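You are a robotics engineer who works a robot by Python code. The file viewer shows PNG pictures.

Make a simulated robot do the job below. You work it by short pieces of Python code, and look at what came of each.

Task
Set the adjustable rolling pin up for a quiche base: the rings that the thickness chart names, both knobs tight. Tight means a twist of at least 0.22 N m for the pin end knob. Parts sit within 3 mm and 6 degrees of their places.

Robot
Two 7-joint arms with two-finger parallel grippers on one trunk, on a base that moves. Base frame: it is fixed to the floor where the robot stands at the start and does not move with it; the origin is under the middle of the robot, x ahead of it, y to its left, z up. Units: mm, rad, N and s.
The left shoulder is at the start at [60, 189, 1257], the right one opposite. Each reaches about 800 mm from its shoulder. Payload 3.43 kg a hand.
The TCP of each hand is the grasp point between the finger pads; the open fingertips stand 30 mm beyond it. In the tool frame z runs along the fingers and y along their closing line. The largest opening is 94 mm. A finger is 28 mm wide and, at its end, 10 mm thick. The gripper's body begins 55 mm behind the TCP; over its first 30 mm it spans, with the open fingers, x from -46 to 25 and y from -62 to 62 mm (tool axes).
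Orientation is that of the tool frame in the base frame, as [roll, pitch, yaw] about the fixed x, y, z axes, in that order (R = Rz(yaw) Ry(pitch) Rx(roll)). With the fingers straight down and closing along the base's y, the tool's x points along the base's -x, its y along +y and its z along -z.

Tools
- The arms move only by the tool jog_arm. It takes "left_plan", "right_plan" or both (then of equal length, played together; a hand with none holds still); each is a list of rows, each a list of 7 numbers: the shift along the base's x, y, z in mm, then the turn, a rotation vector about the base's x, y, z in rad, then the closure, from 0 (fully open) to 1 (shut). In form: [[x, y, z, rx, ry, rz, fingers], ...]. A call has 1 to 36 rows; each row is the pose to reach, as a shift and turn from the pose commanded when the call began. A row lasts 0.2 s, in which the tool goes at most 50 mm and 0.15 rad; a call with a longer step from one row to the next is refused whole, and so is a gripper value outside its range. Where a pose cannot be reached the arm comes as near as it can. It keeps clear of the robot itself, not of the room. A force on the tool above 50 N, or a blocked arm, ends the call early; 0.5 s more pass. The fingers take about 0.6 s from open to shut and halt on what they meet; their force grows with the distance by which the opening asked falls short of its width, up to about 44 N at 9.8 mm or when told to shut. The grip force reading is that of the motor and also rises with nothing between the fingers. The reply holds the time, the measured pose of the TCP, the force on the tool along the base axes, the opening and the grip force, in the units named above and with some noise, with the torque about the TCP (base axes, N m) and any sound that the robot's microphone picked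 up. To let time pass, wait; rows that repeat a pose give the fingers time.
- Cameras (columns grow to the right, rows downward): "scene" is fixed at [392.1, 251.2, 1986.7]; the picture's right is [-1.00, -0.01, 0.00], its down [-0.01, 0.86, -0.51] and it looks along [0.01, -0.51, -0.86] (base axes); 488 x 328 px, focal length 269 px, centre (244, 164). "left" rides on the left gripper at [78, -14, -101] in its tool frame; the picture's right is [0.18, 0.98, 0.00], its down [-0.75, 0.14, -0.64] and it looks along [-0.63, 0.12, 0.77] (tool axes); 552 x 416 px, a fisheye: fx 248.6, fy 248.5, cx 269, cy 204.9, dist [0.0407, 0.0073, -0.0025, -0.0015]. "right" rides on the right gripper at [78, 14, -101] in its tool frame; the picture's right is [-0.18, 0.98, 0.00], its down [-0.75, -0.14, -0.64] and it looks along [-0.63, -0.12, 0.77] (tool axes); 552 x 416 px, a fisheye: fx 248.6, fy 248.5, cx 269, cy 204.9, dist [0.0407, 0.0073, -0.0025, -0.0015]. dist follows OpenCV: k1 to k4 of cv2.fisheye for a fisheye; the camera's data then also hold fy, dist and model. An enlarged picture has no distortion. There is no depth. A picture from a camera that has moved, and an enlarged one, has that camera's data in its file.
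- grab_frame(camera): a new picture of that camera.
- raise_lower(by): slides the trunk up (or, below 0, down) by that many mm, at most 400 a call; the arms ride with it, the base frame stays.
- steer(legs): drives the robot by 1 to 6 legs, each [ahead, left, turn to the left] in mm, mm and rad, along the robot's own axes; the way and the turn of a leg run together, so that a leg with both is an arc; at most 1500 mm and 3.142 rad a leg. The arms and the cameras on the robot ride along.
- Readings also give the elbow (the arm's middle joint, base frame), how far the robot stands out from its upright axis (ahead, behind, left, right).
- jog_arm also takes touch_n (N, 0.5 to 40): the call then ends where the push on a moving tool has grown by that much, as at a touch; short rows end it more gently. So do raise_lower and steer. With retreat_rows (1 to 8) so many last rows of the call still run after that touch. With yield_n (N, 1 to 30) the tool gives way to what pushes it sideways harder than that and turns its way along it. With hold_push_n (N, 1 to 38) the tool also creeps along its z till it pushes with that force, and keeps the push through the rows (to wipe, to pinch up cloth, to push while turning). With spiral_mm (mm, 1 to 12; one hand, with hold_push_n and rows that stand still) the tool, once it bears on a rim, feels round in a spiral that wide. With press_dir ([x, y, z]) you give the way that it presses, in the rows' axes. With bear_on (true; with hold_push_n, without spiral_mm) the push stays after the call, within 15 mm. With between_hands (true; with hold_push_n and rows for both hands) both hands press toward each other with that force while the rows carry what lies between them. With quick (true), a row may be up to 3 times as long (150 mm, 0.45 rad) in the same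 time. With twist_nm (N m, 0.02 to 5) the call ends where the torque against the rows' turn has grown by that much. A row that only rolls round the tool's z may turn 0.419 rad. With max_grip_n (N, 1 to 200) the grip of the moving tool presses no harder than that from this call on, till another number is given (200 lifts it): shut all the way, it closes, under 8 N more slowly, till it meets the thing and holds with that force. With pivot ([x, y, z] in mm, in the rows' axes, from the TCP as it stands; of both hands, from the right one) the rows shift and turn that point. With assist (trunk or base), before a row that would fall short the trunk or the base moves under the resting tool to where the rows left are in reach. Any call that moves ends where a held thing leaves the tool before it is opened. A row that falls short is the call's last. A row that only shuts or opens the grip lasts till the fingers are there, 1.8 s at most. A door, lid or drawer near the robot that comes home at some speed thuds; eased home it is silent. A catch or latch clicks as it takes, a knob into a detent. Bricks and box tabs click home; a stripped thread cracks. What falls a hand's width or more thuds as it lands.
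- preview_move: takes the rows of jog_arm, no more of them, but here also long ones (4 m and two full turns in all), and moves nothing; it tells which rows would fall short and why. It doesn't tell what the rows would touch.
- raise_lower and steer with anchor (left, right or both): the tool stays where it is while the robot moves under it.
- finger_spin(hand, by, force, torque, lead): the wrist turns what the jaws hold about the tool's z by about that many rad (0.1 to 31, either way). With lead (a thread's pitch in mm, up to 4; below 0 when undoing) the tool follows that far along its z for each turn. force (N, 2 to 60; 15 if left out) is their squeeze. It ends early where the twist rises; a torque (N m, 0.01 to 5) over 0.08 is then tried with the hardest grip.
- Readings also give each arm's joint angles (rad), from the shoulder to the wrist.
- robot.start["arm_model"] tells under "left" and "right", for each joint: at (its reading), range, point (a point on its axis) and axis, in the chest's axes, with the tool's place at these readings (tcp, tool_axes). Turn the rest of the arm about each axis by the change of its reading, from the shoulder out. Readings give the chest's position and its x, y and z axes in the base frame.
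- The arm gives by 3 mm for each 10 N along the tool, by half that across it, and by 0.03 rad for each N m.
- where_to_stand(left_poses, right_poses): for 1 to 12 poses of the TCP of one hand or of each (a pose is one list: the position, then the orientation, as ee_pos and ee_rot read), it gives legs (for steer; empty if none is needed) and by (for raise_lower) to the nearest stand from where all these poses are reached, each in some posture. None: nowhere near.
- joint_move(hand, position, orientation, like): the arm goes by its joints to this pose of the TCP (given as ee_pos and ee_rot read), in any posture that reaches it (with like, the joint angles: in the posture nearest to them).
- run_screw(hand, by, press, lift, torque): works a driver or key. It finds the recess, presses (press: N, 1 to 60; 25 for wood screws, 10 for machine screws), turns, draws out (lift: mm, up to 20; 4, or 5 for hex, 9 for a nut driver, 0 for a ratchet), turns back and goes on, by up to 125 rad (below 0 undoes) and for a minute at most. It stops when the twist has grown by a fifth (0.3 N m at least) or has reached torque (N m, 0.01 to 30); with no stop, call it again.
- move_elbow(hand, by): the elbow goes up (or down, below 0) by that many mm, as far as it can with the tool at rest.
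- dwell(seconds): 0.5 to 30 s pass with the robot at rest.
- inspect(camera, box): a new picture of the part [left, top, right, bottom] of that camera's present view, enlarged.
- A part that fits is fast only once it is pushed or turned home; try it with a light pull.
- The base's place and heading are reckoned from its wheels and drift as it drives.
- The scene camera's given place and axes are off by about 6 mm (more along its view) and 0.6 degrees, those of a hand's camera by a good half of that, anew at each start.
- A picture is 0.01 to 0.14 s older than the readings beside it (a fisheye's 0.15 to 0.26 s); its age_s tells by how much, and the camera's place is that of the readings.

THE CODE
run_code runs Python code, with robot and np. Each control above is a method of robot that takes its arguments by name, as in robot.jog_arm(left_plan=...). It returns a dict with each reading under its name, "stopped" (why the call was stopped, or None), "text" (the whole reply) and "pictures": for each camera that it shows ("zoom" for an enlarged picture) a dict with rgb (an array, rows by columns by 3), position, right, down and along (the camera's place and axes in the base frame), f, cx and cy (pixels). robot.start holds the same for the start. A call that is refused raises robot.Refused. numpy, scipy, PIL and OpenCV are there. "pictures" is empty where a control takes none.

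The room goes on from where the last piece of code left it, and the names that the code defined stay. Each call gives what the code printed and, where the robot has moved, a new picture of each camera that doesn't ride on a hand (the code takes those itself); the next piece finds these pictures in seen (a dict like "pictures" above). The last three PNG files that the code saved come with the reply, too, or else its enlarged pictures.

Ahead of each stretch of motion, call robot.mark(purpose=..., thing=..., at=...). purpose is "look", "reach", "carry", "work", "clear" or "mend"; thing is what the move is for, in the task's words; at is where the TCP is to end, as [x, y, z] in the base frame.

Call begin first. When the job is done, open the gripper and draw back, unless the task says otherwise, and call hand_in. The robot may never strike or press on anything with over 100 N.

Request:
begin()

```text
The code runs in /workdir/runs/start0.
clock: 0.0
left_ee_pos: [461.1, 238.2, 1078.6]
left_ee_rot: [3.141, -0.001, -3.14]
left_force: [0.8, -0.2, 0.3]
left_torque: [0.0, -0.02, -0.02]
left_opening: 94.0
left_grip_force: 0.0
left_joint angles: [0.12, 0.487, 0.326, 1.688, 0.0, 0.641, -0.12]
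left_elbow: [270.7, 214.9, 1481.7]
right_ee_pos: [312.8, -156.0, 1137.0]
right_ee_rot: [-3.141, -0.002, -3.141]
right_force: [-0.7, 0.1, -0.4]
right_torque: [0.01, 0.0, 0.03]
right_opening: 94.1
right_grip_force: 0.1
right_joint angles: [-0.126, 0.012, 0.298, 2.286, 0.0, 0.545, 0.126]
right_elbow: [144.5, -176.5, 1557.1]
trunk travel left (down, up): [-829.0, 161.0]
robot x, y, heading: [0.6, 2.5, -0.002]
stands out: [508.0, 230.0, 300.0, 262.0]
chest position: [1.0, 0.2, 1256.5]
chest axes: [[1.0, 0.0, -0.0013], [0.0, 1.0, -0.0002], [0.0013, 0.0002, 1.0]]
at 0 s; pictures: scene
```

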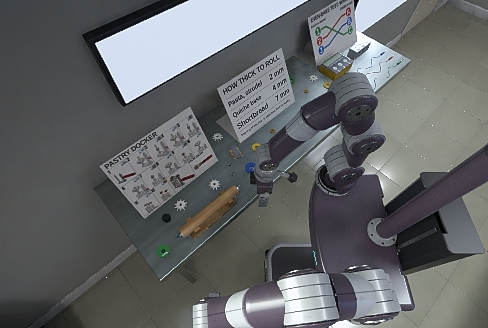

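```python
from PIL import Image
import json
def save(p,name,scale=1):
    im=Image.fromarray(p['rgb'].astype(np.uint8))
    if scale!=1: im=im.resize((int(im.width*scale),int(im.height*scale)),Image.LANCZOS)
    im.save(name)
print(robot.start.keys())
print(robot.start['arm_model'])
r=robot.inspect(camera='scene',box=[210,40,310,150]); z=r['pictures']['zoom']; save(z,'a.png'); print(r['text'], z['rgb'].shape,{k:v for k,v in z.items() if k!='rgb'})
r=robot.inspect(camera='scene',box=[150,165,260,270]); z=r['pictures']['zoom']; save(z,'b.png')
r=robot.inspect(camera='scene',box=[200,110,300,210]); z=r['pictures']['zoom']; save(z,'c.png')
```

```text
dict_keys(['stopped', 'text', 'clock', 'left_ee_pos', 'left_ee_rot', 'left_force', 'left_torque', 'left_opening', 'left_grip_force', 'left_joint angles', 'left_elbow', 'right_ee_pos', 'right_ee_rot', 'right_force', 'right_torque', 'right_opening', 'right_grip_force', 'right_joint angles', 'right_elbow', 'trunk travel left (down, up)', 'robot x, y, heading', 'stands out', 'chest position', 'chest axes', 'pictures', 'arm_model'])
{'left': {'at': [0.12113, 0.48677, 0.32603, 1.68756, 0.0, 0.64106, -0.12113], 'range': [[-2.25147, 2.25147], [-0.31416, 2.70526], [-0.45379, 1.65806], [0.03491, 2.56563], [-2.86234, 2.86234], [-2.00713, 0.95993], [-3.00197, 3.00197]], 'point': [[58.5, 188.6, -99.5], [58.3, 188.6, 0.5], [131.8, 197.5, 140.9], [269.8, 214.3, 225.1], [348.9, 223.9, 176.6], [458.3, 237.3, 29.4], [458.4, 237.3, -40.6]], 'axis': [[-0.0013, -0.0002, 1.0], [-0.1209, 0.9927, 0.0001], [-0.1209, 0.9927, 0.0001], [-0.1209, 0.9927, 0.0001], [-0.5949, -0.0725, 0.8005], [-0.1209, 0.9927, 0.0001], [-0.0016, -0.0003, 1.0]], 'slides': [False, False, False, False, False, False, False], 'tcp': [458.6, 237.3, -175.6], 'tool_axes': [[-1.0, 0.0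, -0.0016], [0.0, 1.0, 0.0003], [0.0016, 0.0003, -1.0]]}, 'right': {'at': [-0.12566, 0.01204, 0.29845, 2.28603, -0.00017, 0.54472, 0.12584], 'range': [[-2.25147, 2.25147], [-0.31416, 2.70526], [-0.45379, 1.65806], [0.03491, 2.56563], [-2.86234, 2.86234], [-2.00713, 0.95993], [-3.00197, 3.00197]], 'point': [[58.5, -189.1, -99.6], [58.3, -189.1, 0.4], [60.0, -188.9, 159.2], [140.7, -178.7, 299.9], [214.7, -169.4, 243.9], [309.5, -157.4, 86.8], [309.6, -157.4, 16.8]], 'axis': [[0.0013, 0.0002, -1.0], [-0.1253, 0.9921, 0.0001], [-0.1253, 0.9921, 0.0001], [-0.1253, 0.9921, 0.0001], [0.5155, 0.0652, -0.8544], [-0.1255, 0.9921, -0.0001], [0.0016, 0.0001, -1.0]], 'slides': [False, False, False, False, False, False, False], 'tcp': [309.9, -157.3, -118.2], 'tool_axes': [[-1.0, 0.0, -0.0016], [0.0, 1.0, 0.0001], [0.0016, 0.0001, -1.0]]}}
2.98 times; it has an f, cx and cy of its own (328, 488, 3) {'position': array([ 392.1,  251.2, 1986.7]), 'right': array([-0.9999, -0.0137,  0.    ]), 'down': array([-0.0118,  0.8604, -0.5094]), 'along': array([ 0.007 , -0.5094, -0.8605]), 'f': 803.0, 'cx': 196.3, 'cy': 369.7, 'age_s': 0.1}
at 0 s; pictures: a.png, b.png, c.png
```

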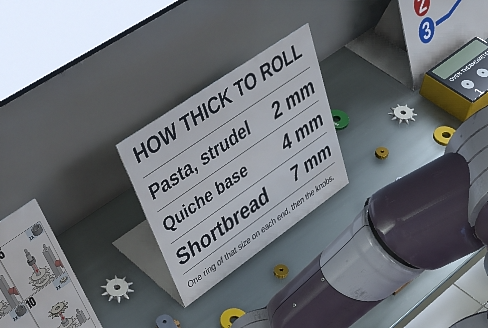

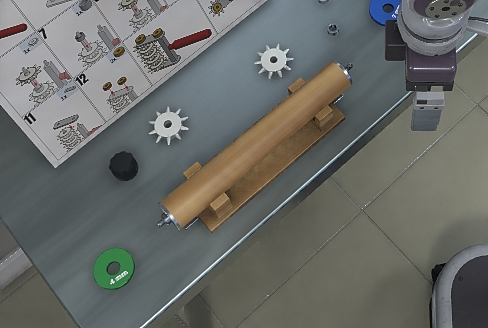

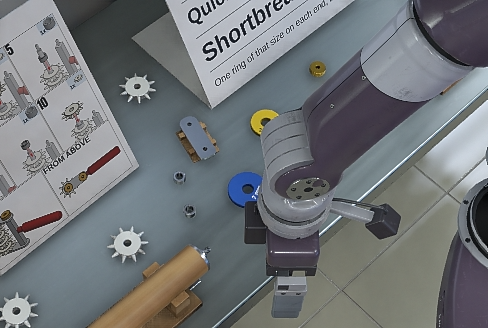

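```python
r=robot.grab_frame(camera='left'); L0=r['pictures']['left']; save(L0,'a.png',2)
r=robot.grab_frame(camera='right'); R0=r['pictures']['right']; save(R0,'b.png',2)
print({k:v for k,v in R0.items() if k!='rgb'})
r=robot.grab_frame(camera='scene'); S0=r['pictures']['scene']; save(S0,'c.png',3)
```

```text
{'position': array([ 237.2, -144.3, 1238.7]), 'right': array([ 0.1827,  0.9832, -0.002 ]), 'down': array([ 0.7547, -0.1389,  0.6412]), 'along': array([ 0.6302, -0.1186, -0.7673]), 'f': 248.6, 'cx': 269.0, 'cy': 204.9, 'fy': 248.5, 'dist': array([ 0.0407,  0.0073, -0.0025, -0.0015]), 'model': 'fisheye', 'age_s': 0.245}
at 0 s; pictures: a.png, b.png, c.png
```

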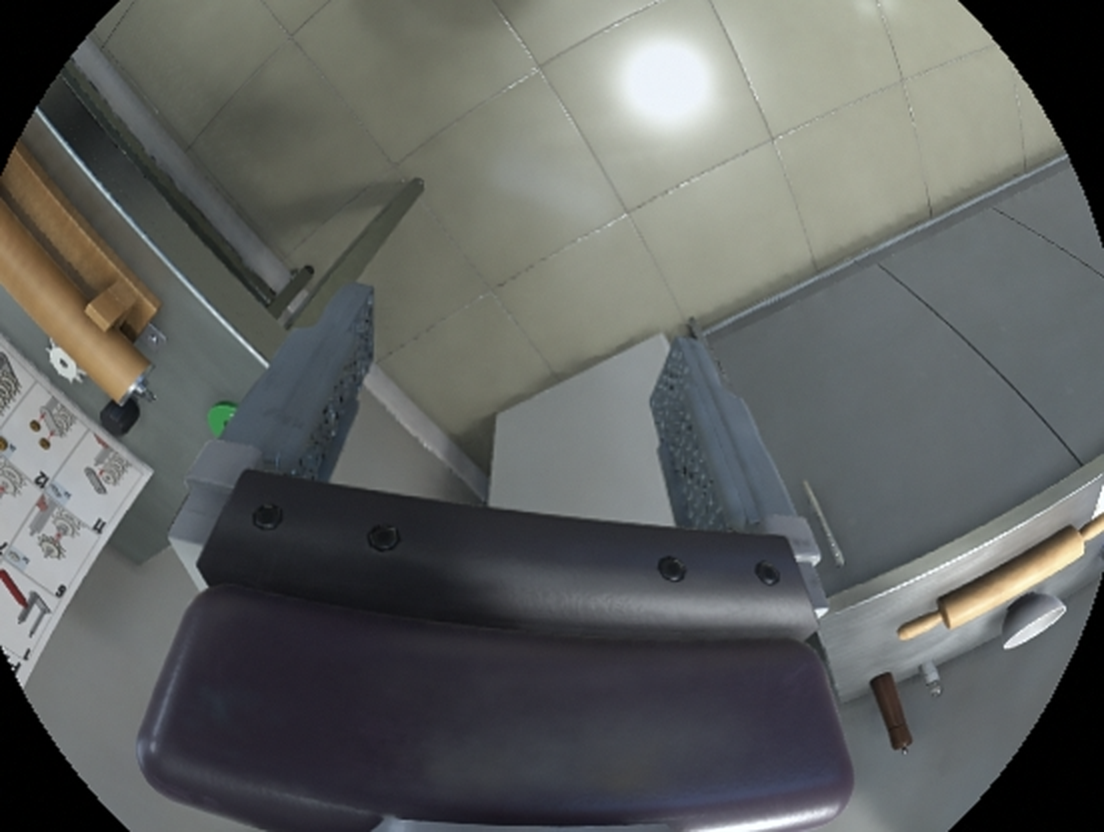

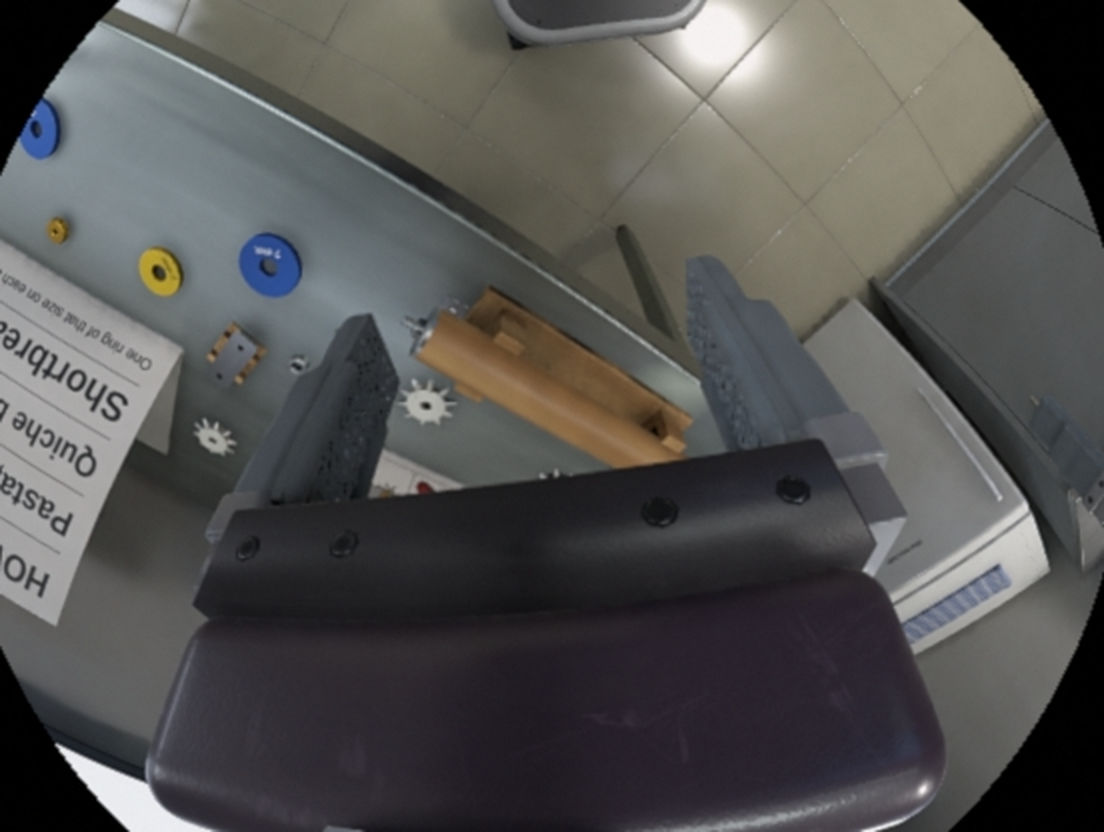

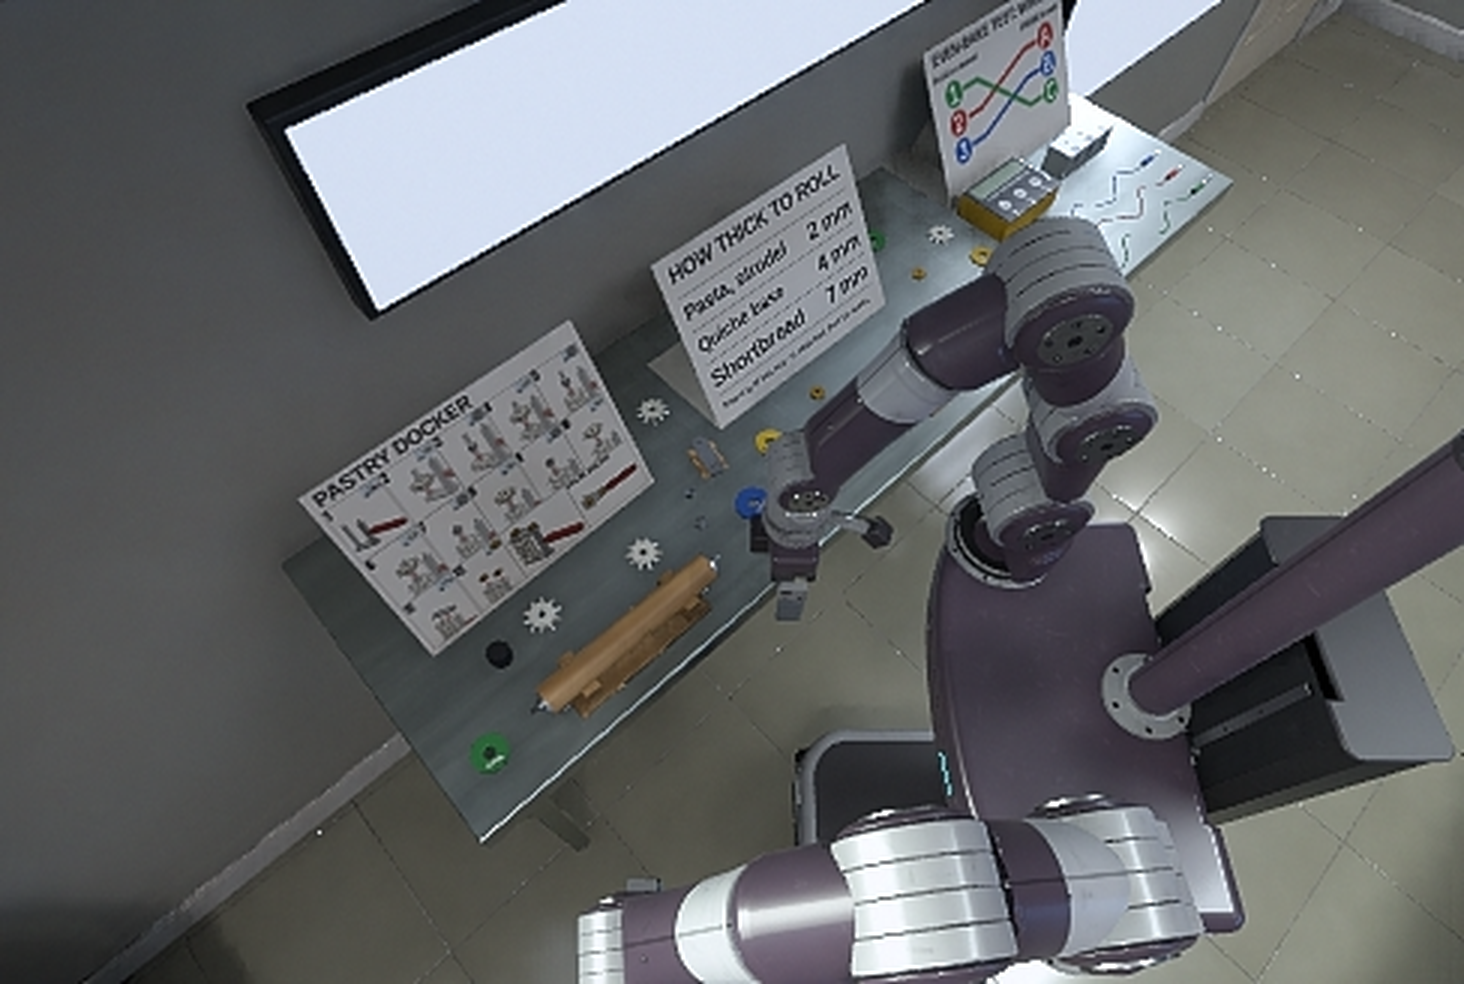

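```python
def zoom(cam,box,name,scale=2):
    r=robot.inspect(camera=cam,box=list(box)); z=r['pictures']['zoom']; save(z,name,scale); return z
Za=zoom('scene',[275,55,357,110],'a.png')
Zb=zoom('scene',[145,205,227,260],'b.png')
Zc=zoom('scene',[190,160,272,215],'c.png')
```

```text
at 0 s; pictures: a.png, b.png, c.png
```

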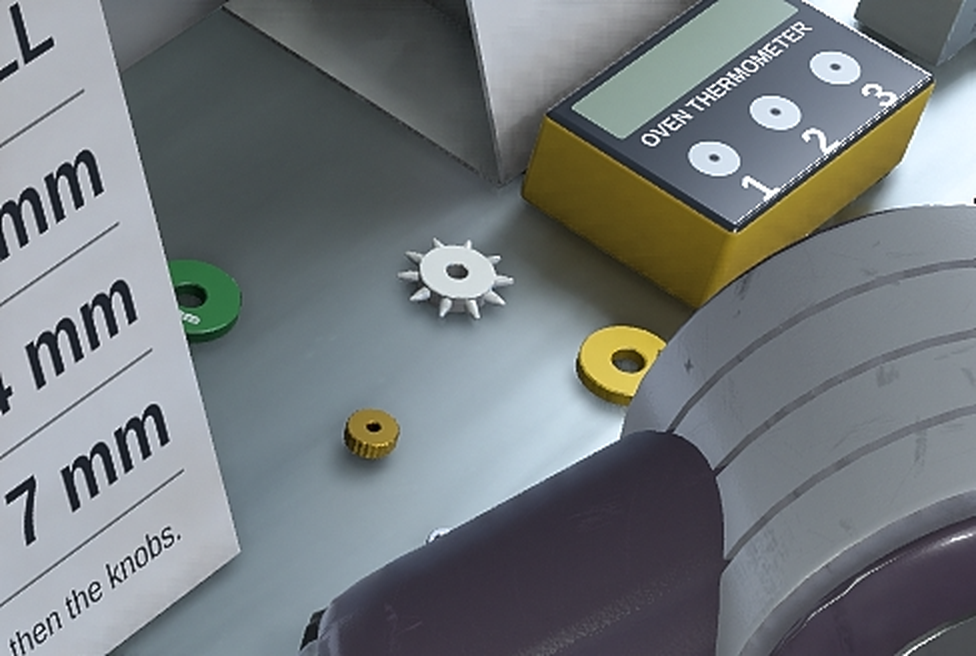

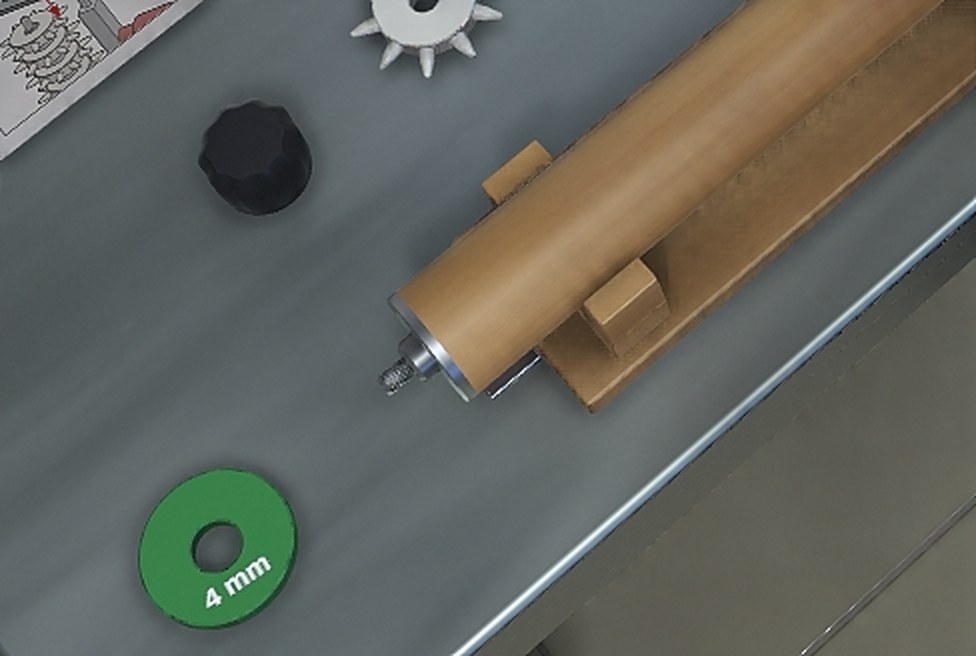

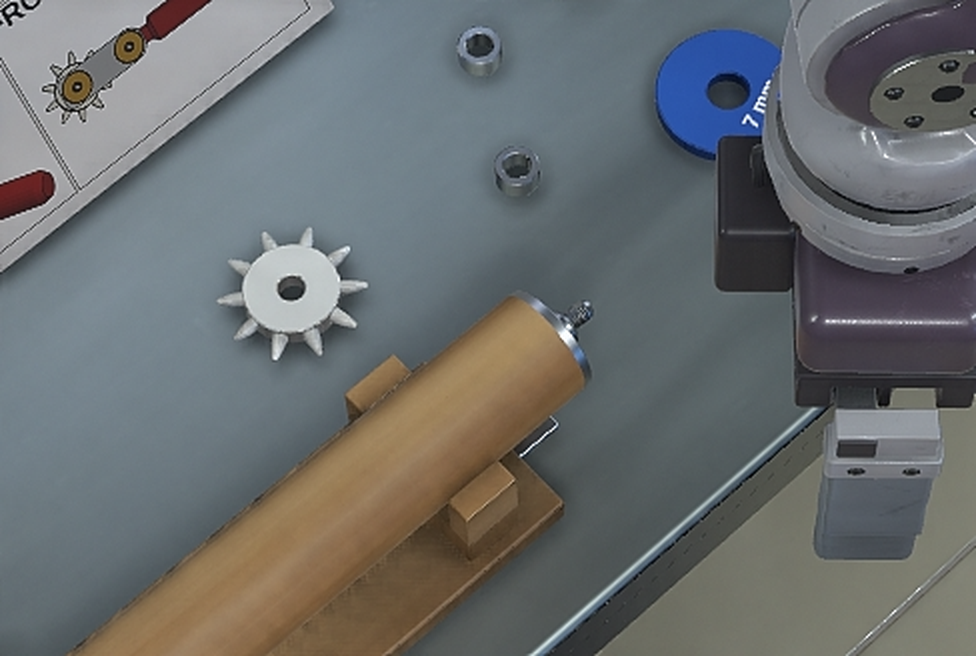

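```python
import cv2
from scipy.spatial.transform import Rotation as Rot
def ray(p,u,v):
    if p.get('model')=='fisheye':
        K=np.array([[p['f'],0,p['cx']],[0,p['fy'],p['cy']],[0,0,1.]])
        xd=(u-p['cx'])/p['f']; yd=(v-p['cy'])/p['fy']; td=np.hypot(xd,yd); k=p['dist']; t=td
        for i in range(20): t=td/(1+k[0]*t**2+k[1]*t**4+k[2]*t**6+k[3]*t**8)
        s=np.sin(t)/td if td>1e-9 else 1
        c=np.array([xd*s,yd*s,np.cos(t)])
    else:
        c=np.array([(u-p['cx'])/p['f'],(v-p['cy'])/p.get('fy',p['f']),1.])
    d=c[0]*np.array(p['right'])+c[1]*np.array(p['down'])+c[2]*np.array(p['along'])
    return np.array(p['position'],float),d/np.linalg.norm(d)
def proj(p,P):
    P=np.atleast_2d(np.array(P,float)); q=P-np.array(p['position'])
    M=np.array([p['right'],p['down'],p['along']]); c=np.linalg.solve(M.T,q.T).T
    if p.get('model')=='fisheye':
        r=np.hypot(c[:,0],c[:,1]); t=np.arctan2(r,c[:,2]); k=p['dist']; td=t*(1+k[0]*t**2+k[1]*t**4+k[2]*t**6+k[3]*t**8)
        return np.stack([p['cx']+p['f']*td*c[:,0]/r,p['cy']+p['fy']*td*c[:,1]/r],1)
    return np.stack([p['cx']+p['f']*c[:,0]/c[:,2],p['cy']+p.get('fy',p['f'])*c[:,1]/c[:,2]],1)
def onz(p,u,v,z):
    o,d=ray(p,u,v); return o+d*(z-o[2])/d[2]
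def tri(*rays):
    A=np.zeros((3,3));b=np.zeros(3)
    for o,d in rays:
        M=np.eye(3)-np.outer(d,d);A+=M;b+=M@o
    X=np.linalg.solve(A,b)
    return X,[float(np.linalg.norm(np.cross(X-o,d))) for o,d in rays]
np.set_printoptions(precision=3,suppress=True)
Ra=zoom('right',[110,100,260,213],'a.png')
Rb=zoom('right',[185,130,275,198],'b.png')
La=zoom('left',[0,130,135,232],'c.png')
print({k:v for k,v in Ra.items() if k!='rgb'},Ra['rgb'].shape)
```

```text
{'position': array([ 237.2, -144.3, 1238.7]), 'right': array([ 0.183,  0.983, -0.002]), 'down': array([ 0.755, -0.139,  0.641]), 'along': array([ 0.63 , -0.119, -0.767]), 'f': 747.8, 'cx': 578.9, 'cy': 452.9, 'age_s': 0.245} (552, 552, 3)
at 0 s; pictures: a.png, b.png, c.png
```

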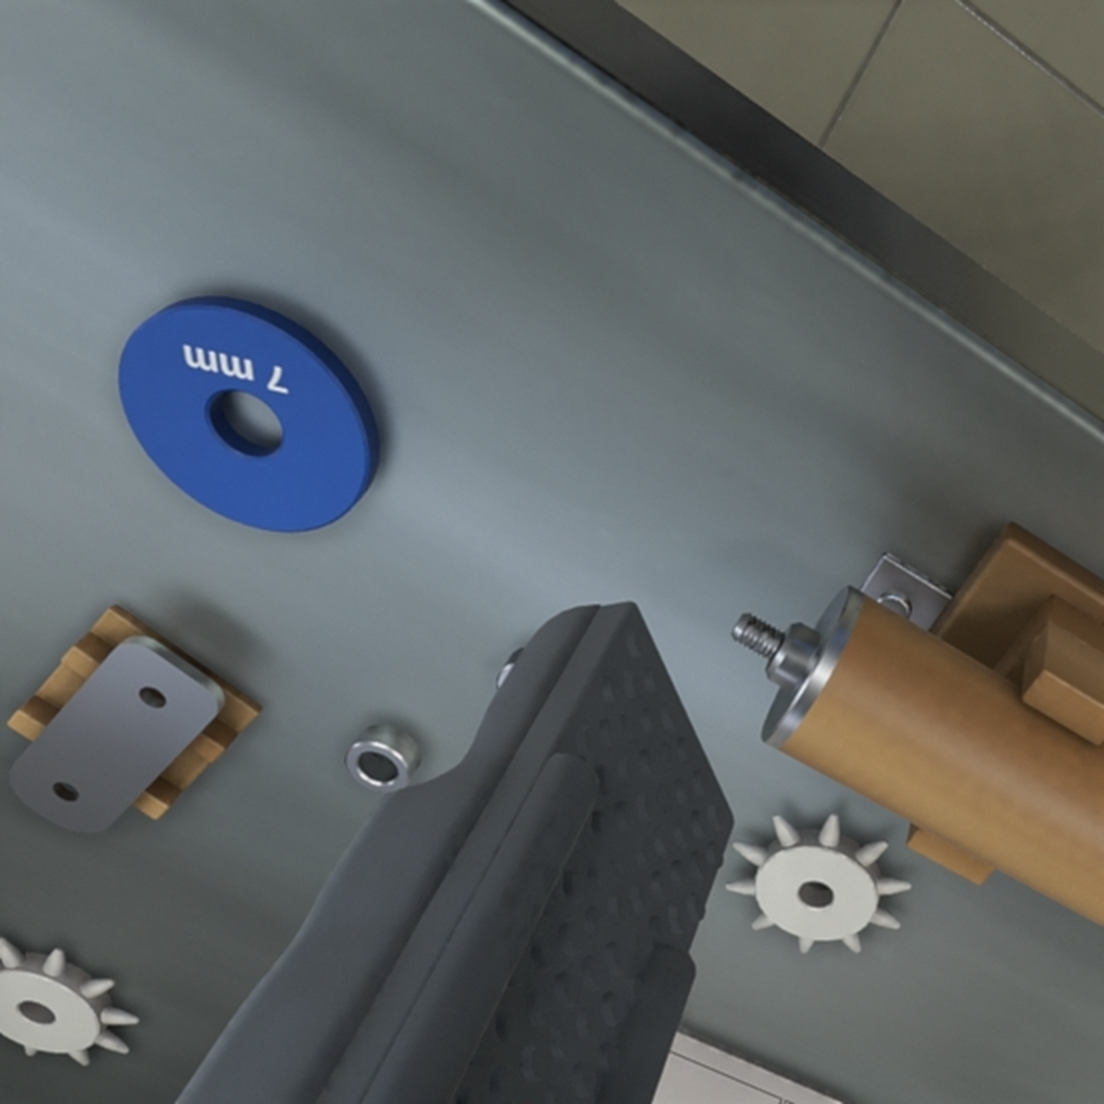

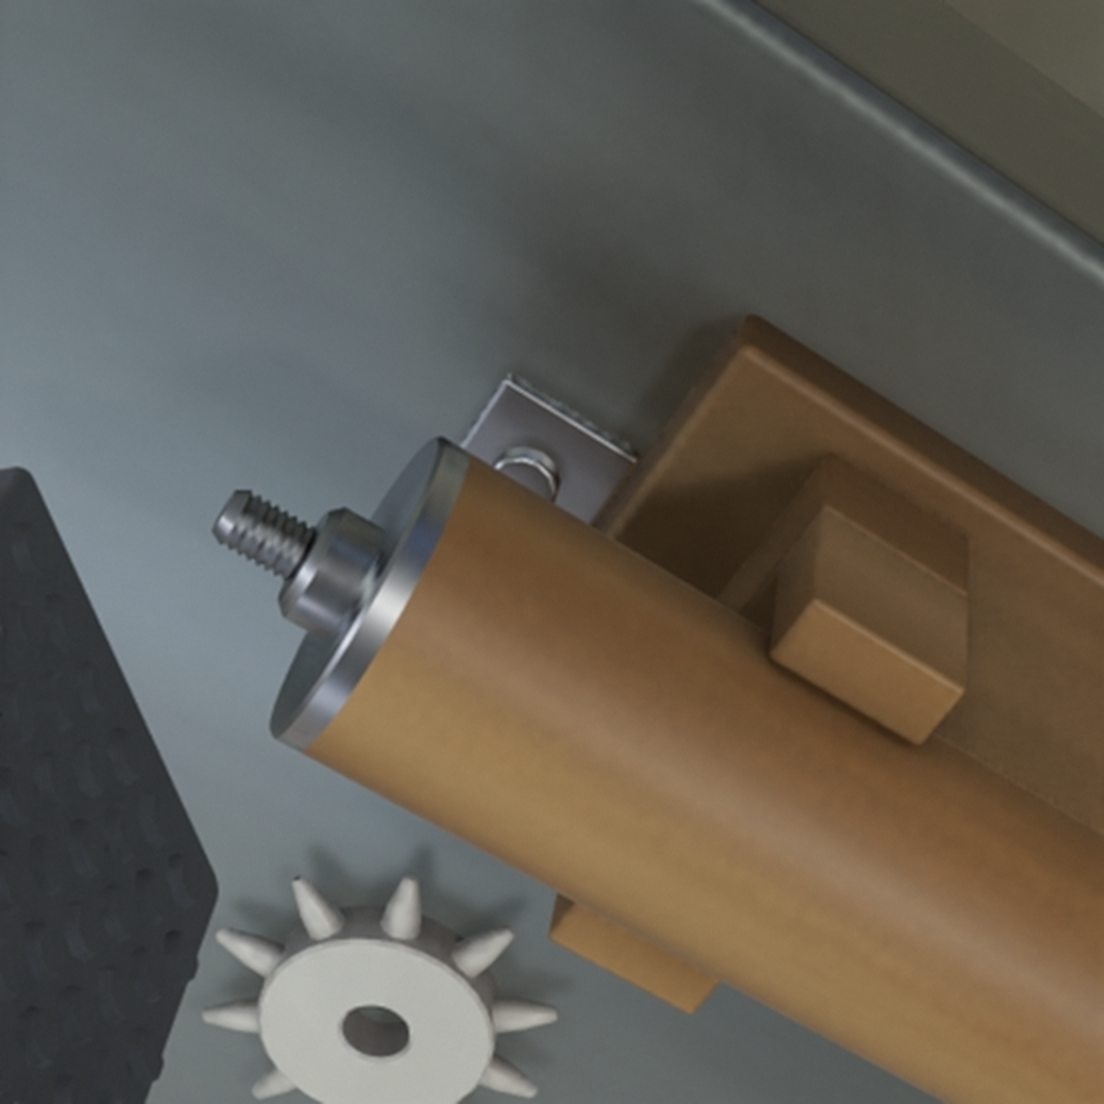

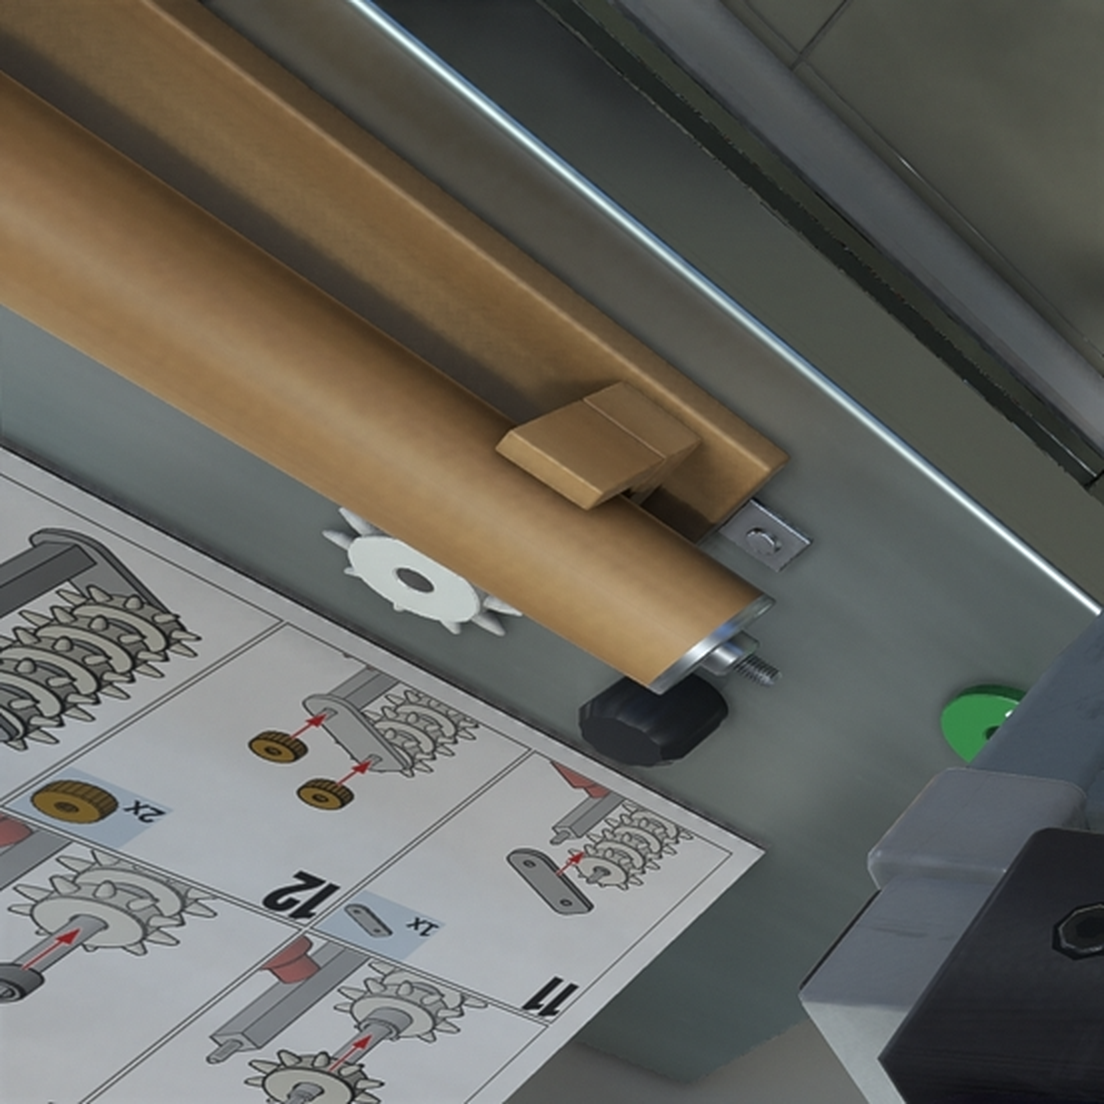

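```python
def r2(p,x,y,s=2): return ray(p,x/s,y/s)
print('blue',tri(r2(Zc,728,91),r2(Ra,244,423)))
print('star',tri(r2(Zc,291,288),r2(Ra,815,894)))
print('spacer',tri(r2(Zc,479,44),r2(Ra,378,767)))
print('stud R tip',tri(r2(Zc,588,305),r2(Rb,229,515)))
print('cradle corner R',tri(r2(Zc,563,504),r2(Rb,748,347)))
print('stud L tip',tri(r2(Zb,385,384),r2(La,776,679)))
print('cradle corner L',tri(r2(Zb,588,404),r2(La,783,459)))
print('knob top',tri(r2(Zb,248,148),r2(La,634,733)))
print('star2',tri(r2(Zb,423,-1),r2(La,414,579)))
```

```text
blue (array([ 362.499, -439.013,  800.385]), [7.920863280028152, 7.920863280028378])
star (array([ 541.033, -320.732,  834.426]), [2.8773214976586745, 2.877321497658765])
spacer (array([ 468.859, -444.149,  827.15 ]), [6.96256265832631, 6.962562658326322])
stud R tip (array([ 421.072, -297.668,  865.66 ]), [1.187476194992266, 1.1874761949923731])
cradle corner R (array([ 428.682, -227.33 ,  826.909]), [2.2583277973804687, 2.258327797380501])
stud L tip (array([657.302, -46.687, 911.965]), [7.2740706446158505, 7.2740706446162235])
cradle corner L (array([596.282, -53.483, 863.574]), [7.9743512409434745, 7.974351240943682])
knob top (array([ 721.754, -136.509,  890.699]), [8.835894625630049, 8.835894625629987])
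star2 (array([ 669.347, -199.136,  875.573]), [9.696884628537727, 9.696884628537633])
at 0 s; pictures: none, as the robot has not moved
```

```python
Zd=zoom('scene',[235,160,317,215],'a.png')
Rc=zoom('right',[0,40,130,170],'b.png')
Rd=zoom('right',[270,120,400,250],'c.png')
for n,(x,y) in dict(cornerFL=(481,841),cornerBL=(284,566),cornerFR=(1234,181),ringA=(490,752),knobA=(499,655),ringB=(873,240),knobB=(905,325),chartFL=(722,428),chartFR=(886,303),chartBL=(648,366),blue=(753,503),thermo=(1000,241)).items():
    print(n,onz(S0,x/3,y/3,840))
```

```text
cornerFL [723.787 109.565 840.   ]
cornerBL [1100.462 -283.489  840.   ]
cornerFR [ -660.284 -1214.3     840.   ]
ringA [730.943  -4.46  840.   ]
knobA [ 740.883 -143.848  840.   ]
ringB [  124.341 -1023.895   840.   ]
knobB [  81.322 -796.779  840.   ]
chartFL [ 420.499 -556.086  840.   ]
chartFR [ 112.377 -852.131  840.   ]
chartBL [ 557.711 -691.589  840.   ]
blue [ 366.783 -407.182  840.   ]
thermo [ -132.108 -1024.528   840.   ]
at 0 s; pictures: a.png, b.png, c.png
```

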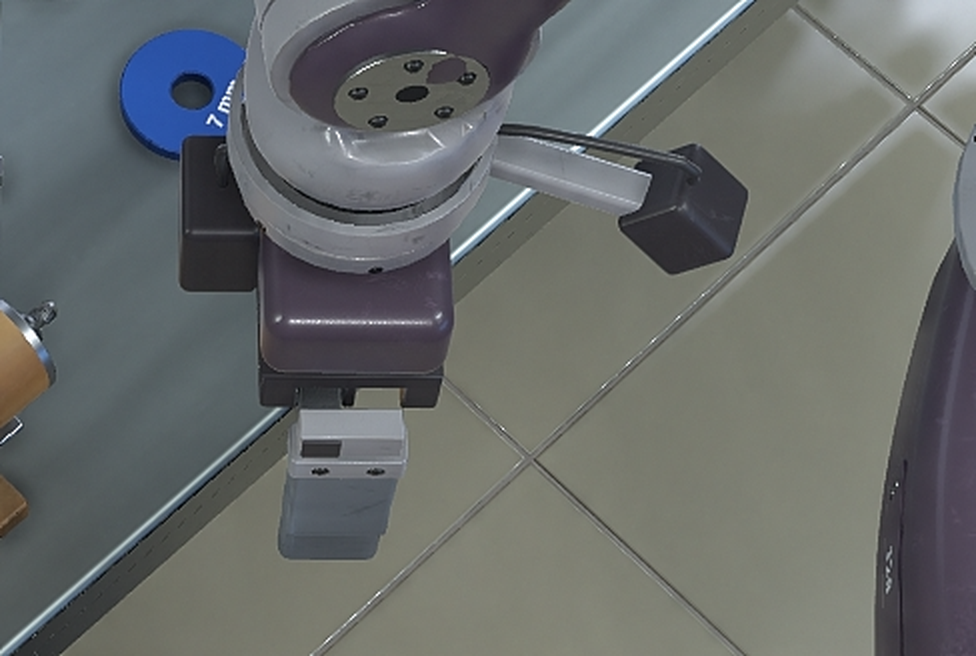

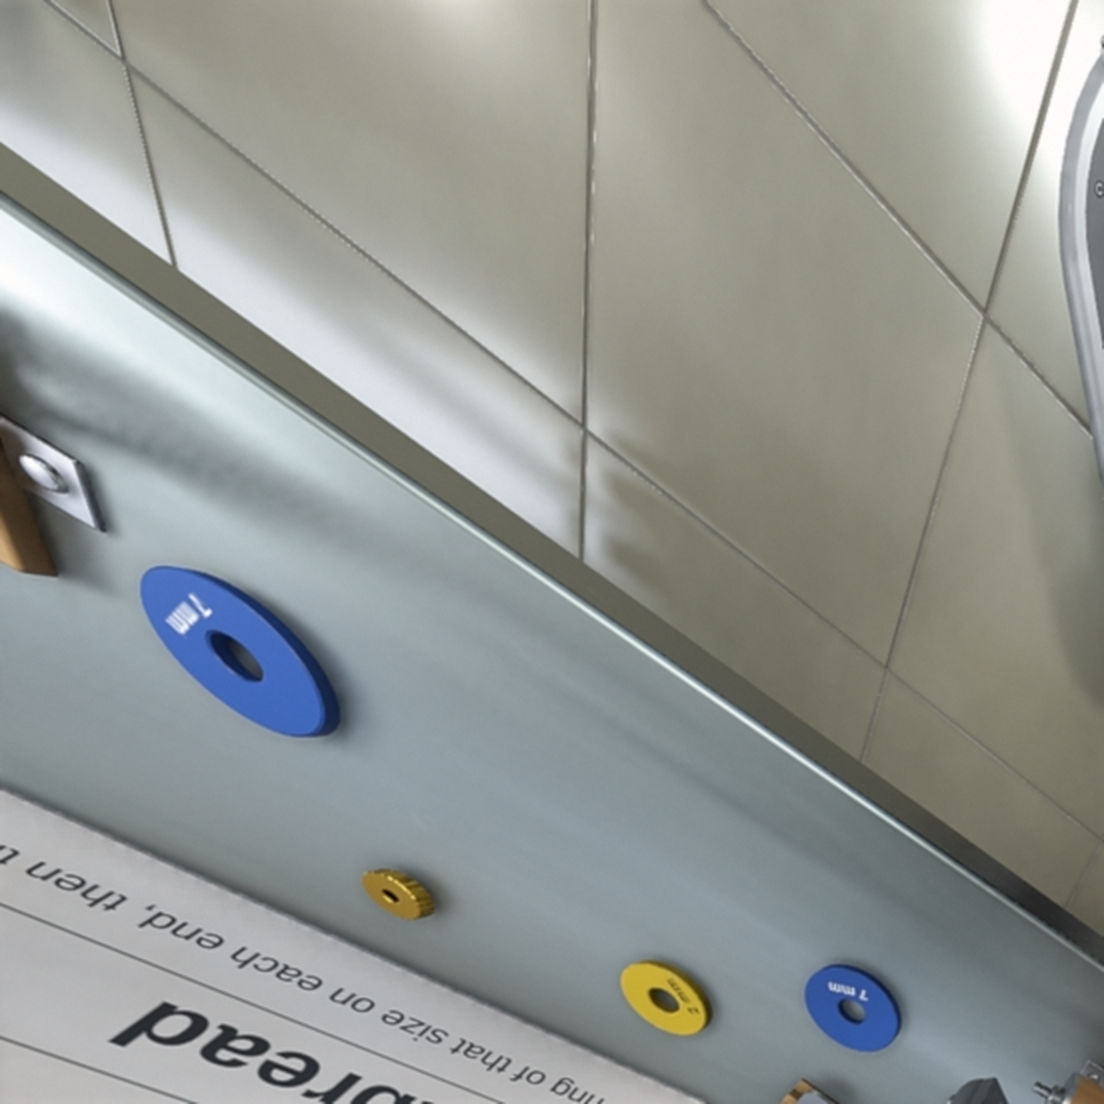

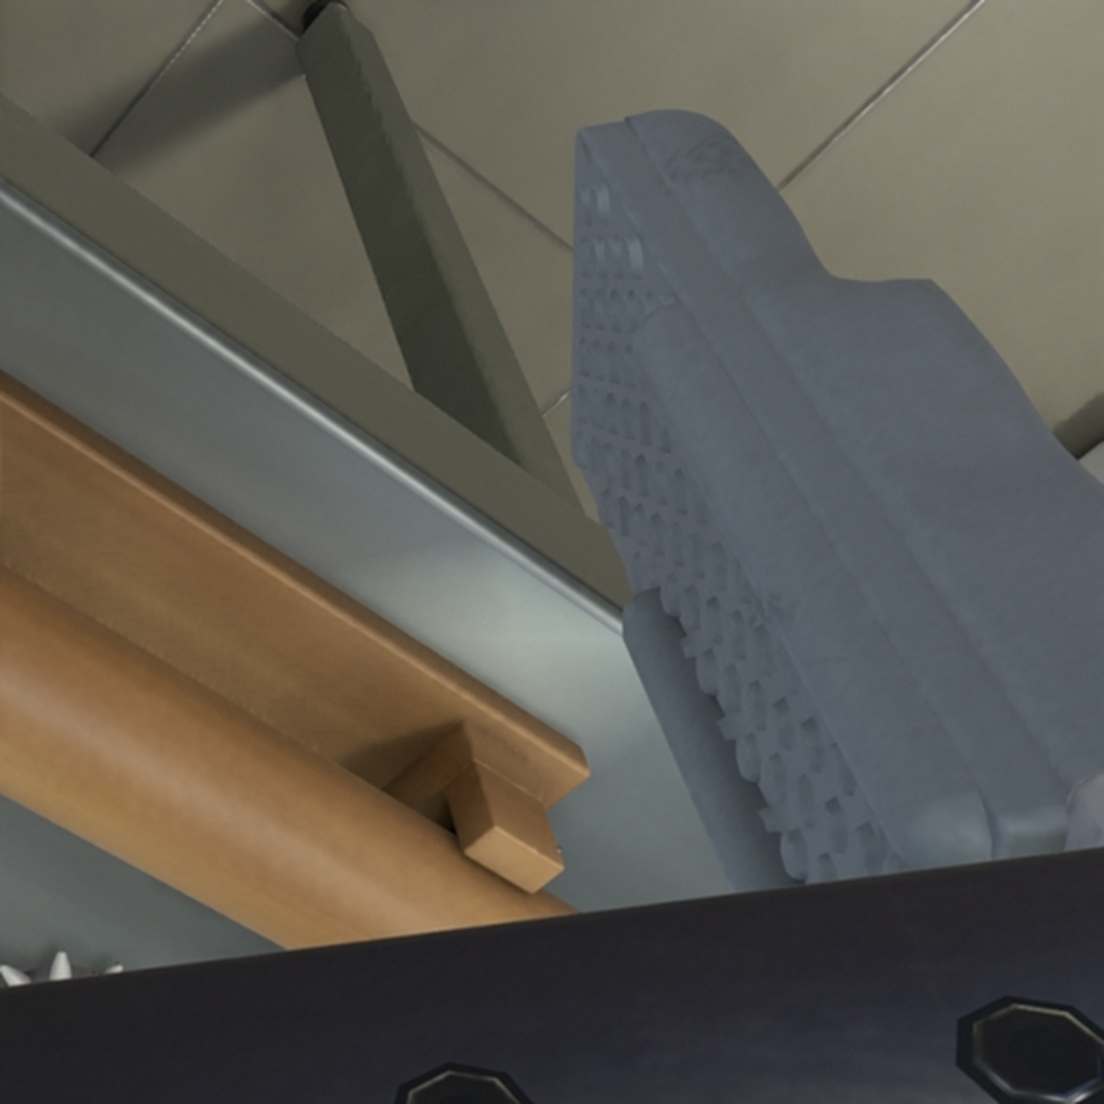

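```python
from scipy.optimize import least_squares
AM=robot.start['arm_model']
def fk(h,q,full=False):
    m=AM[h]; R=np.eye(3); t=np.zeros(3); pts=[]
    for i in range(7):
        a=np.array(m['axis'][i]); a=a/np.linalg.norm(a); p=np.array(m['point'][i])
        pts.append(R@p+t)
        Ri=Rot.from_rotvec(a*(q[i]-m['at'][i])).as_matrix()
        t=R@(p-Ri@p)+t; R=R@Ri
    T=np.array(m['tool_axes']).T
    out=(R@np.array(m['tcp'])+t, R@T)
    return out+(np.array(pts),) if full else out
def ik(h,P,R,q0=None,j3=0.3):
    m=AM[h]; rg=np.array(m['range']); q0=np.array(m['at']) if q0 is None else np.array(q0)
    def f(q):
        p,r=fk(h,q); return np.r_[(p-P),200*Rot.from_matrix(r@R.T).as_rotvec(),0.5*(q[2]-j3)]
    s=least_squares(f,np.clip(q0,rg[:,0]+1e-4,rg[:,1]-1e-4),bounds=(rg[:,0],rg[:,1]))
    return s.x,np.linalg.norm(s.fun[:6])
print('leg foot',onz(Rd,325/2,15/2,0), onz(S0,580/3,845/3,0))
for z in (200,300): print('base',onz(S0,795/3,790/3,z),onz(S0,880/3,733/3,z))
print('chest front',onz(S0,928/3,650/3,1140),'pole',onz(S0,1145/3,695/3,1157))
hd=-0.808
def Rdown(yaw): return Rot.from_euler('z',yaw).as_matrix()@np.diag([-1.,1,-1])
def eul(R): return Rot.from_matrix(R).as_euler('xyz')
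r=robot.where_to_stand(left_poses=[[124,-1024,872]+list(eul(Rdown(hd)))]); print(r['text'])
r=robot.where_to_stand(right_poses=[[124,-1024,872]+list(eul(Rdown(hd)))]); print(r['text'])
print(proj(Zd,[[312.8,-156+52,1107],[237.2,-144.3,1238.7]])*2)
Re=zoom('right',[60,0,260,100],'a.png')
Ze=zoom('scene',[300,60,420,170],'b.png')
```

```text
leg foot [696.08   -9.811   0.   ] [740.56   11.119   0.   ]
base [263.73  -77.891 200.   ] [  74.993 -199.242  200.   ]
base [270.915 -59.472 300.   ] [  92.741 -174.031  300.   ]
chest front [ 182.315  -52.564 1140.   ] pole [ -33.55    -0.785 1157.   ]
legs: [[-300.0, -825.0, 0.0], [0.0, 0.0, -0.524]]
by: 0.0
legs: [[0.0, -375.0, 0.0]]
by: -100.0
[[395.048 538.843]
 [716.049 209.978]]
at 0 s; pictures: scene, a.png, b.png
```

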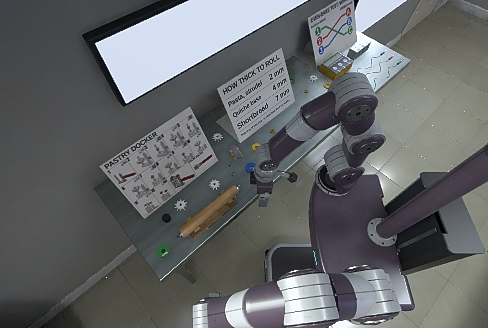

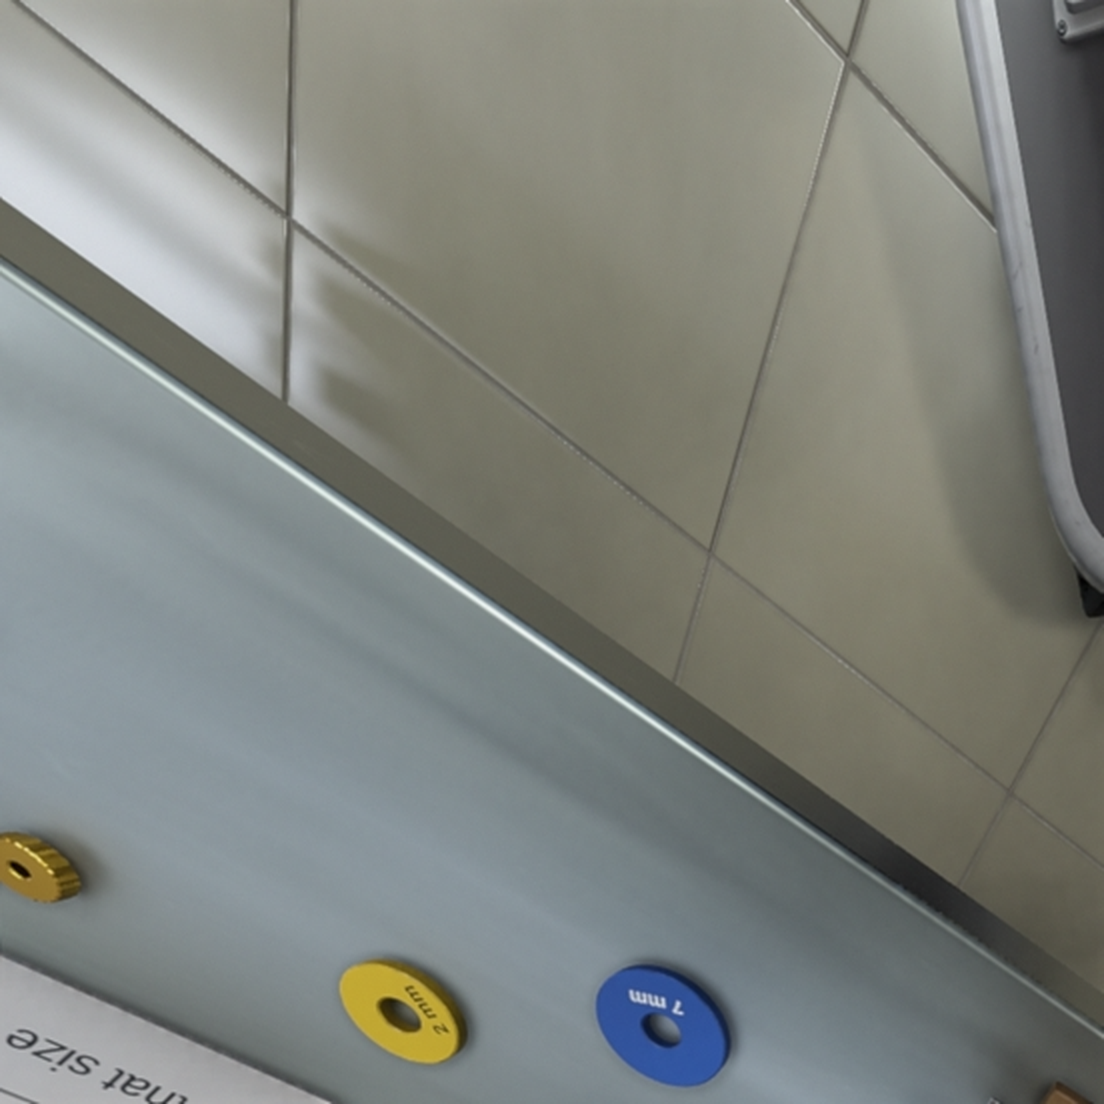

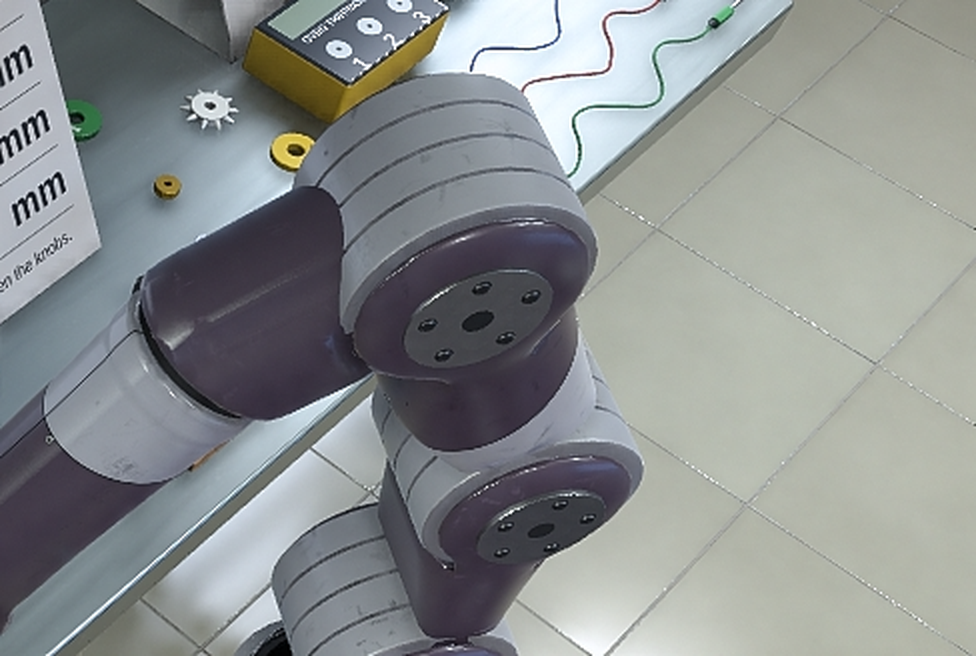

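```python
CAL={'scene':np.zeros(6),'left':np.zeros(6),'right':np.zeros(6)}
def corr(p,c):
    M=np.array([p['right'],p['down'],p['along']],float).T
    U,_,Vt=np.linalg.svd(M); M=U@Vt
    M2=M@Rot.from_rotvec(c[:3]).as_matrix()
    q=dict(p); q['position']=np.array(p['position'])+M@c[3:]; q['right'],q['down'],q['along']=M2.T
    return q
fl=[('scene',Zd,528,458),('scene',Zd,912,102),('scene',Ze,658,230),('scene',Ze,777,116),('scene',Ze,877,365),('scene',Ze,747,503),('scene',Ze,885,14),
('right',Re,288,217),('right',Re,847,63),('right',Re,711,554),('right',Re,1009,792),('right',Rc,123,59),('right',R0,706,100),('right',R0,903,105),('right',R0,601,217),
('left',L0,539,70),('left',L0,626,214),('left',L0,774,139),('left',L0,492,291),('left',L0,397,162),('left',L0,293,35),('left',L0,903,80)]
es=np.array([-0.7227,-0.6912,0]); et=np.array([0.6912,-0.7227,0])
for c,p,x,y in fl:
    X=onz(p,x/2,y/2,0); print(c,X[:2],round(X@es),round(X@et))
```

```text
scene [ 122.147 -609.907] 333 525
scene [-166.268 -888.169] 734 527
scene [-1028.194 -1706.008] 1922 522
scene [-1309.23  -1983.101] 2317 528
scene [-1300.196 -1418.941] 1920 127
scene [-1017.367 -1149.073] 1529 127
scene [-1589.289 -2256.485] 2708 532
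right [-219.025 -898.328] 779 498
right [-198.561 -328.431] 371 100
right [  76.381 -619.637] 373 501
right [ 369.378 -344.035] -29 504
right [ -516.033 -1176.907] 1186 494
right [387.443 229.384] -439 102
right [404.458 794.387] -841 -295
right [654.549 -61.203] -431 497
left [413.24  231.587] -459 118
left [704.811 501.624] -856 125
left [424.319 802.362] -861 -287
left [976.775 212.879] -853 521
left [670.297 -58.454] -444 506
left [ 383.971 -331.744] -48 505
left [ 150.082 1091.248] -863 -685
at 0 s; pictures: none, as the robot has not moved
```

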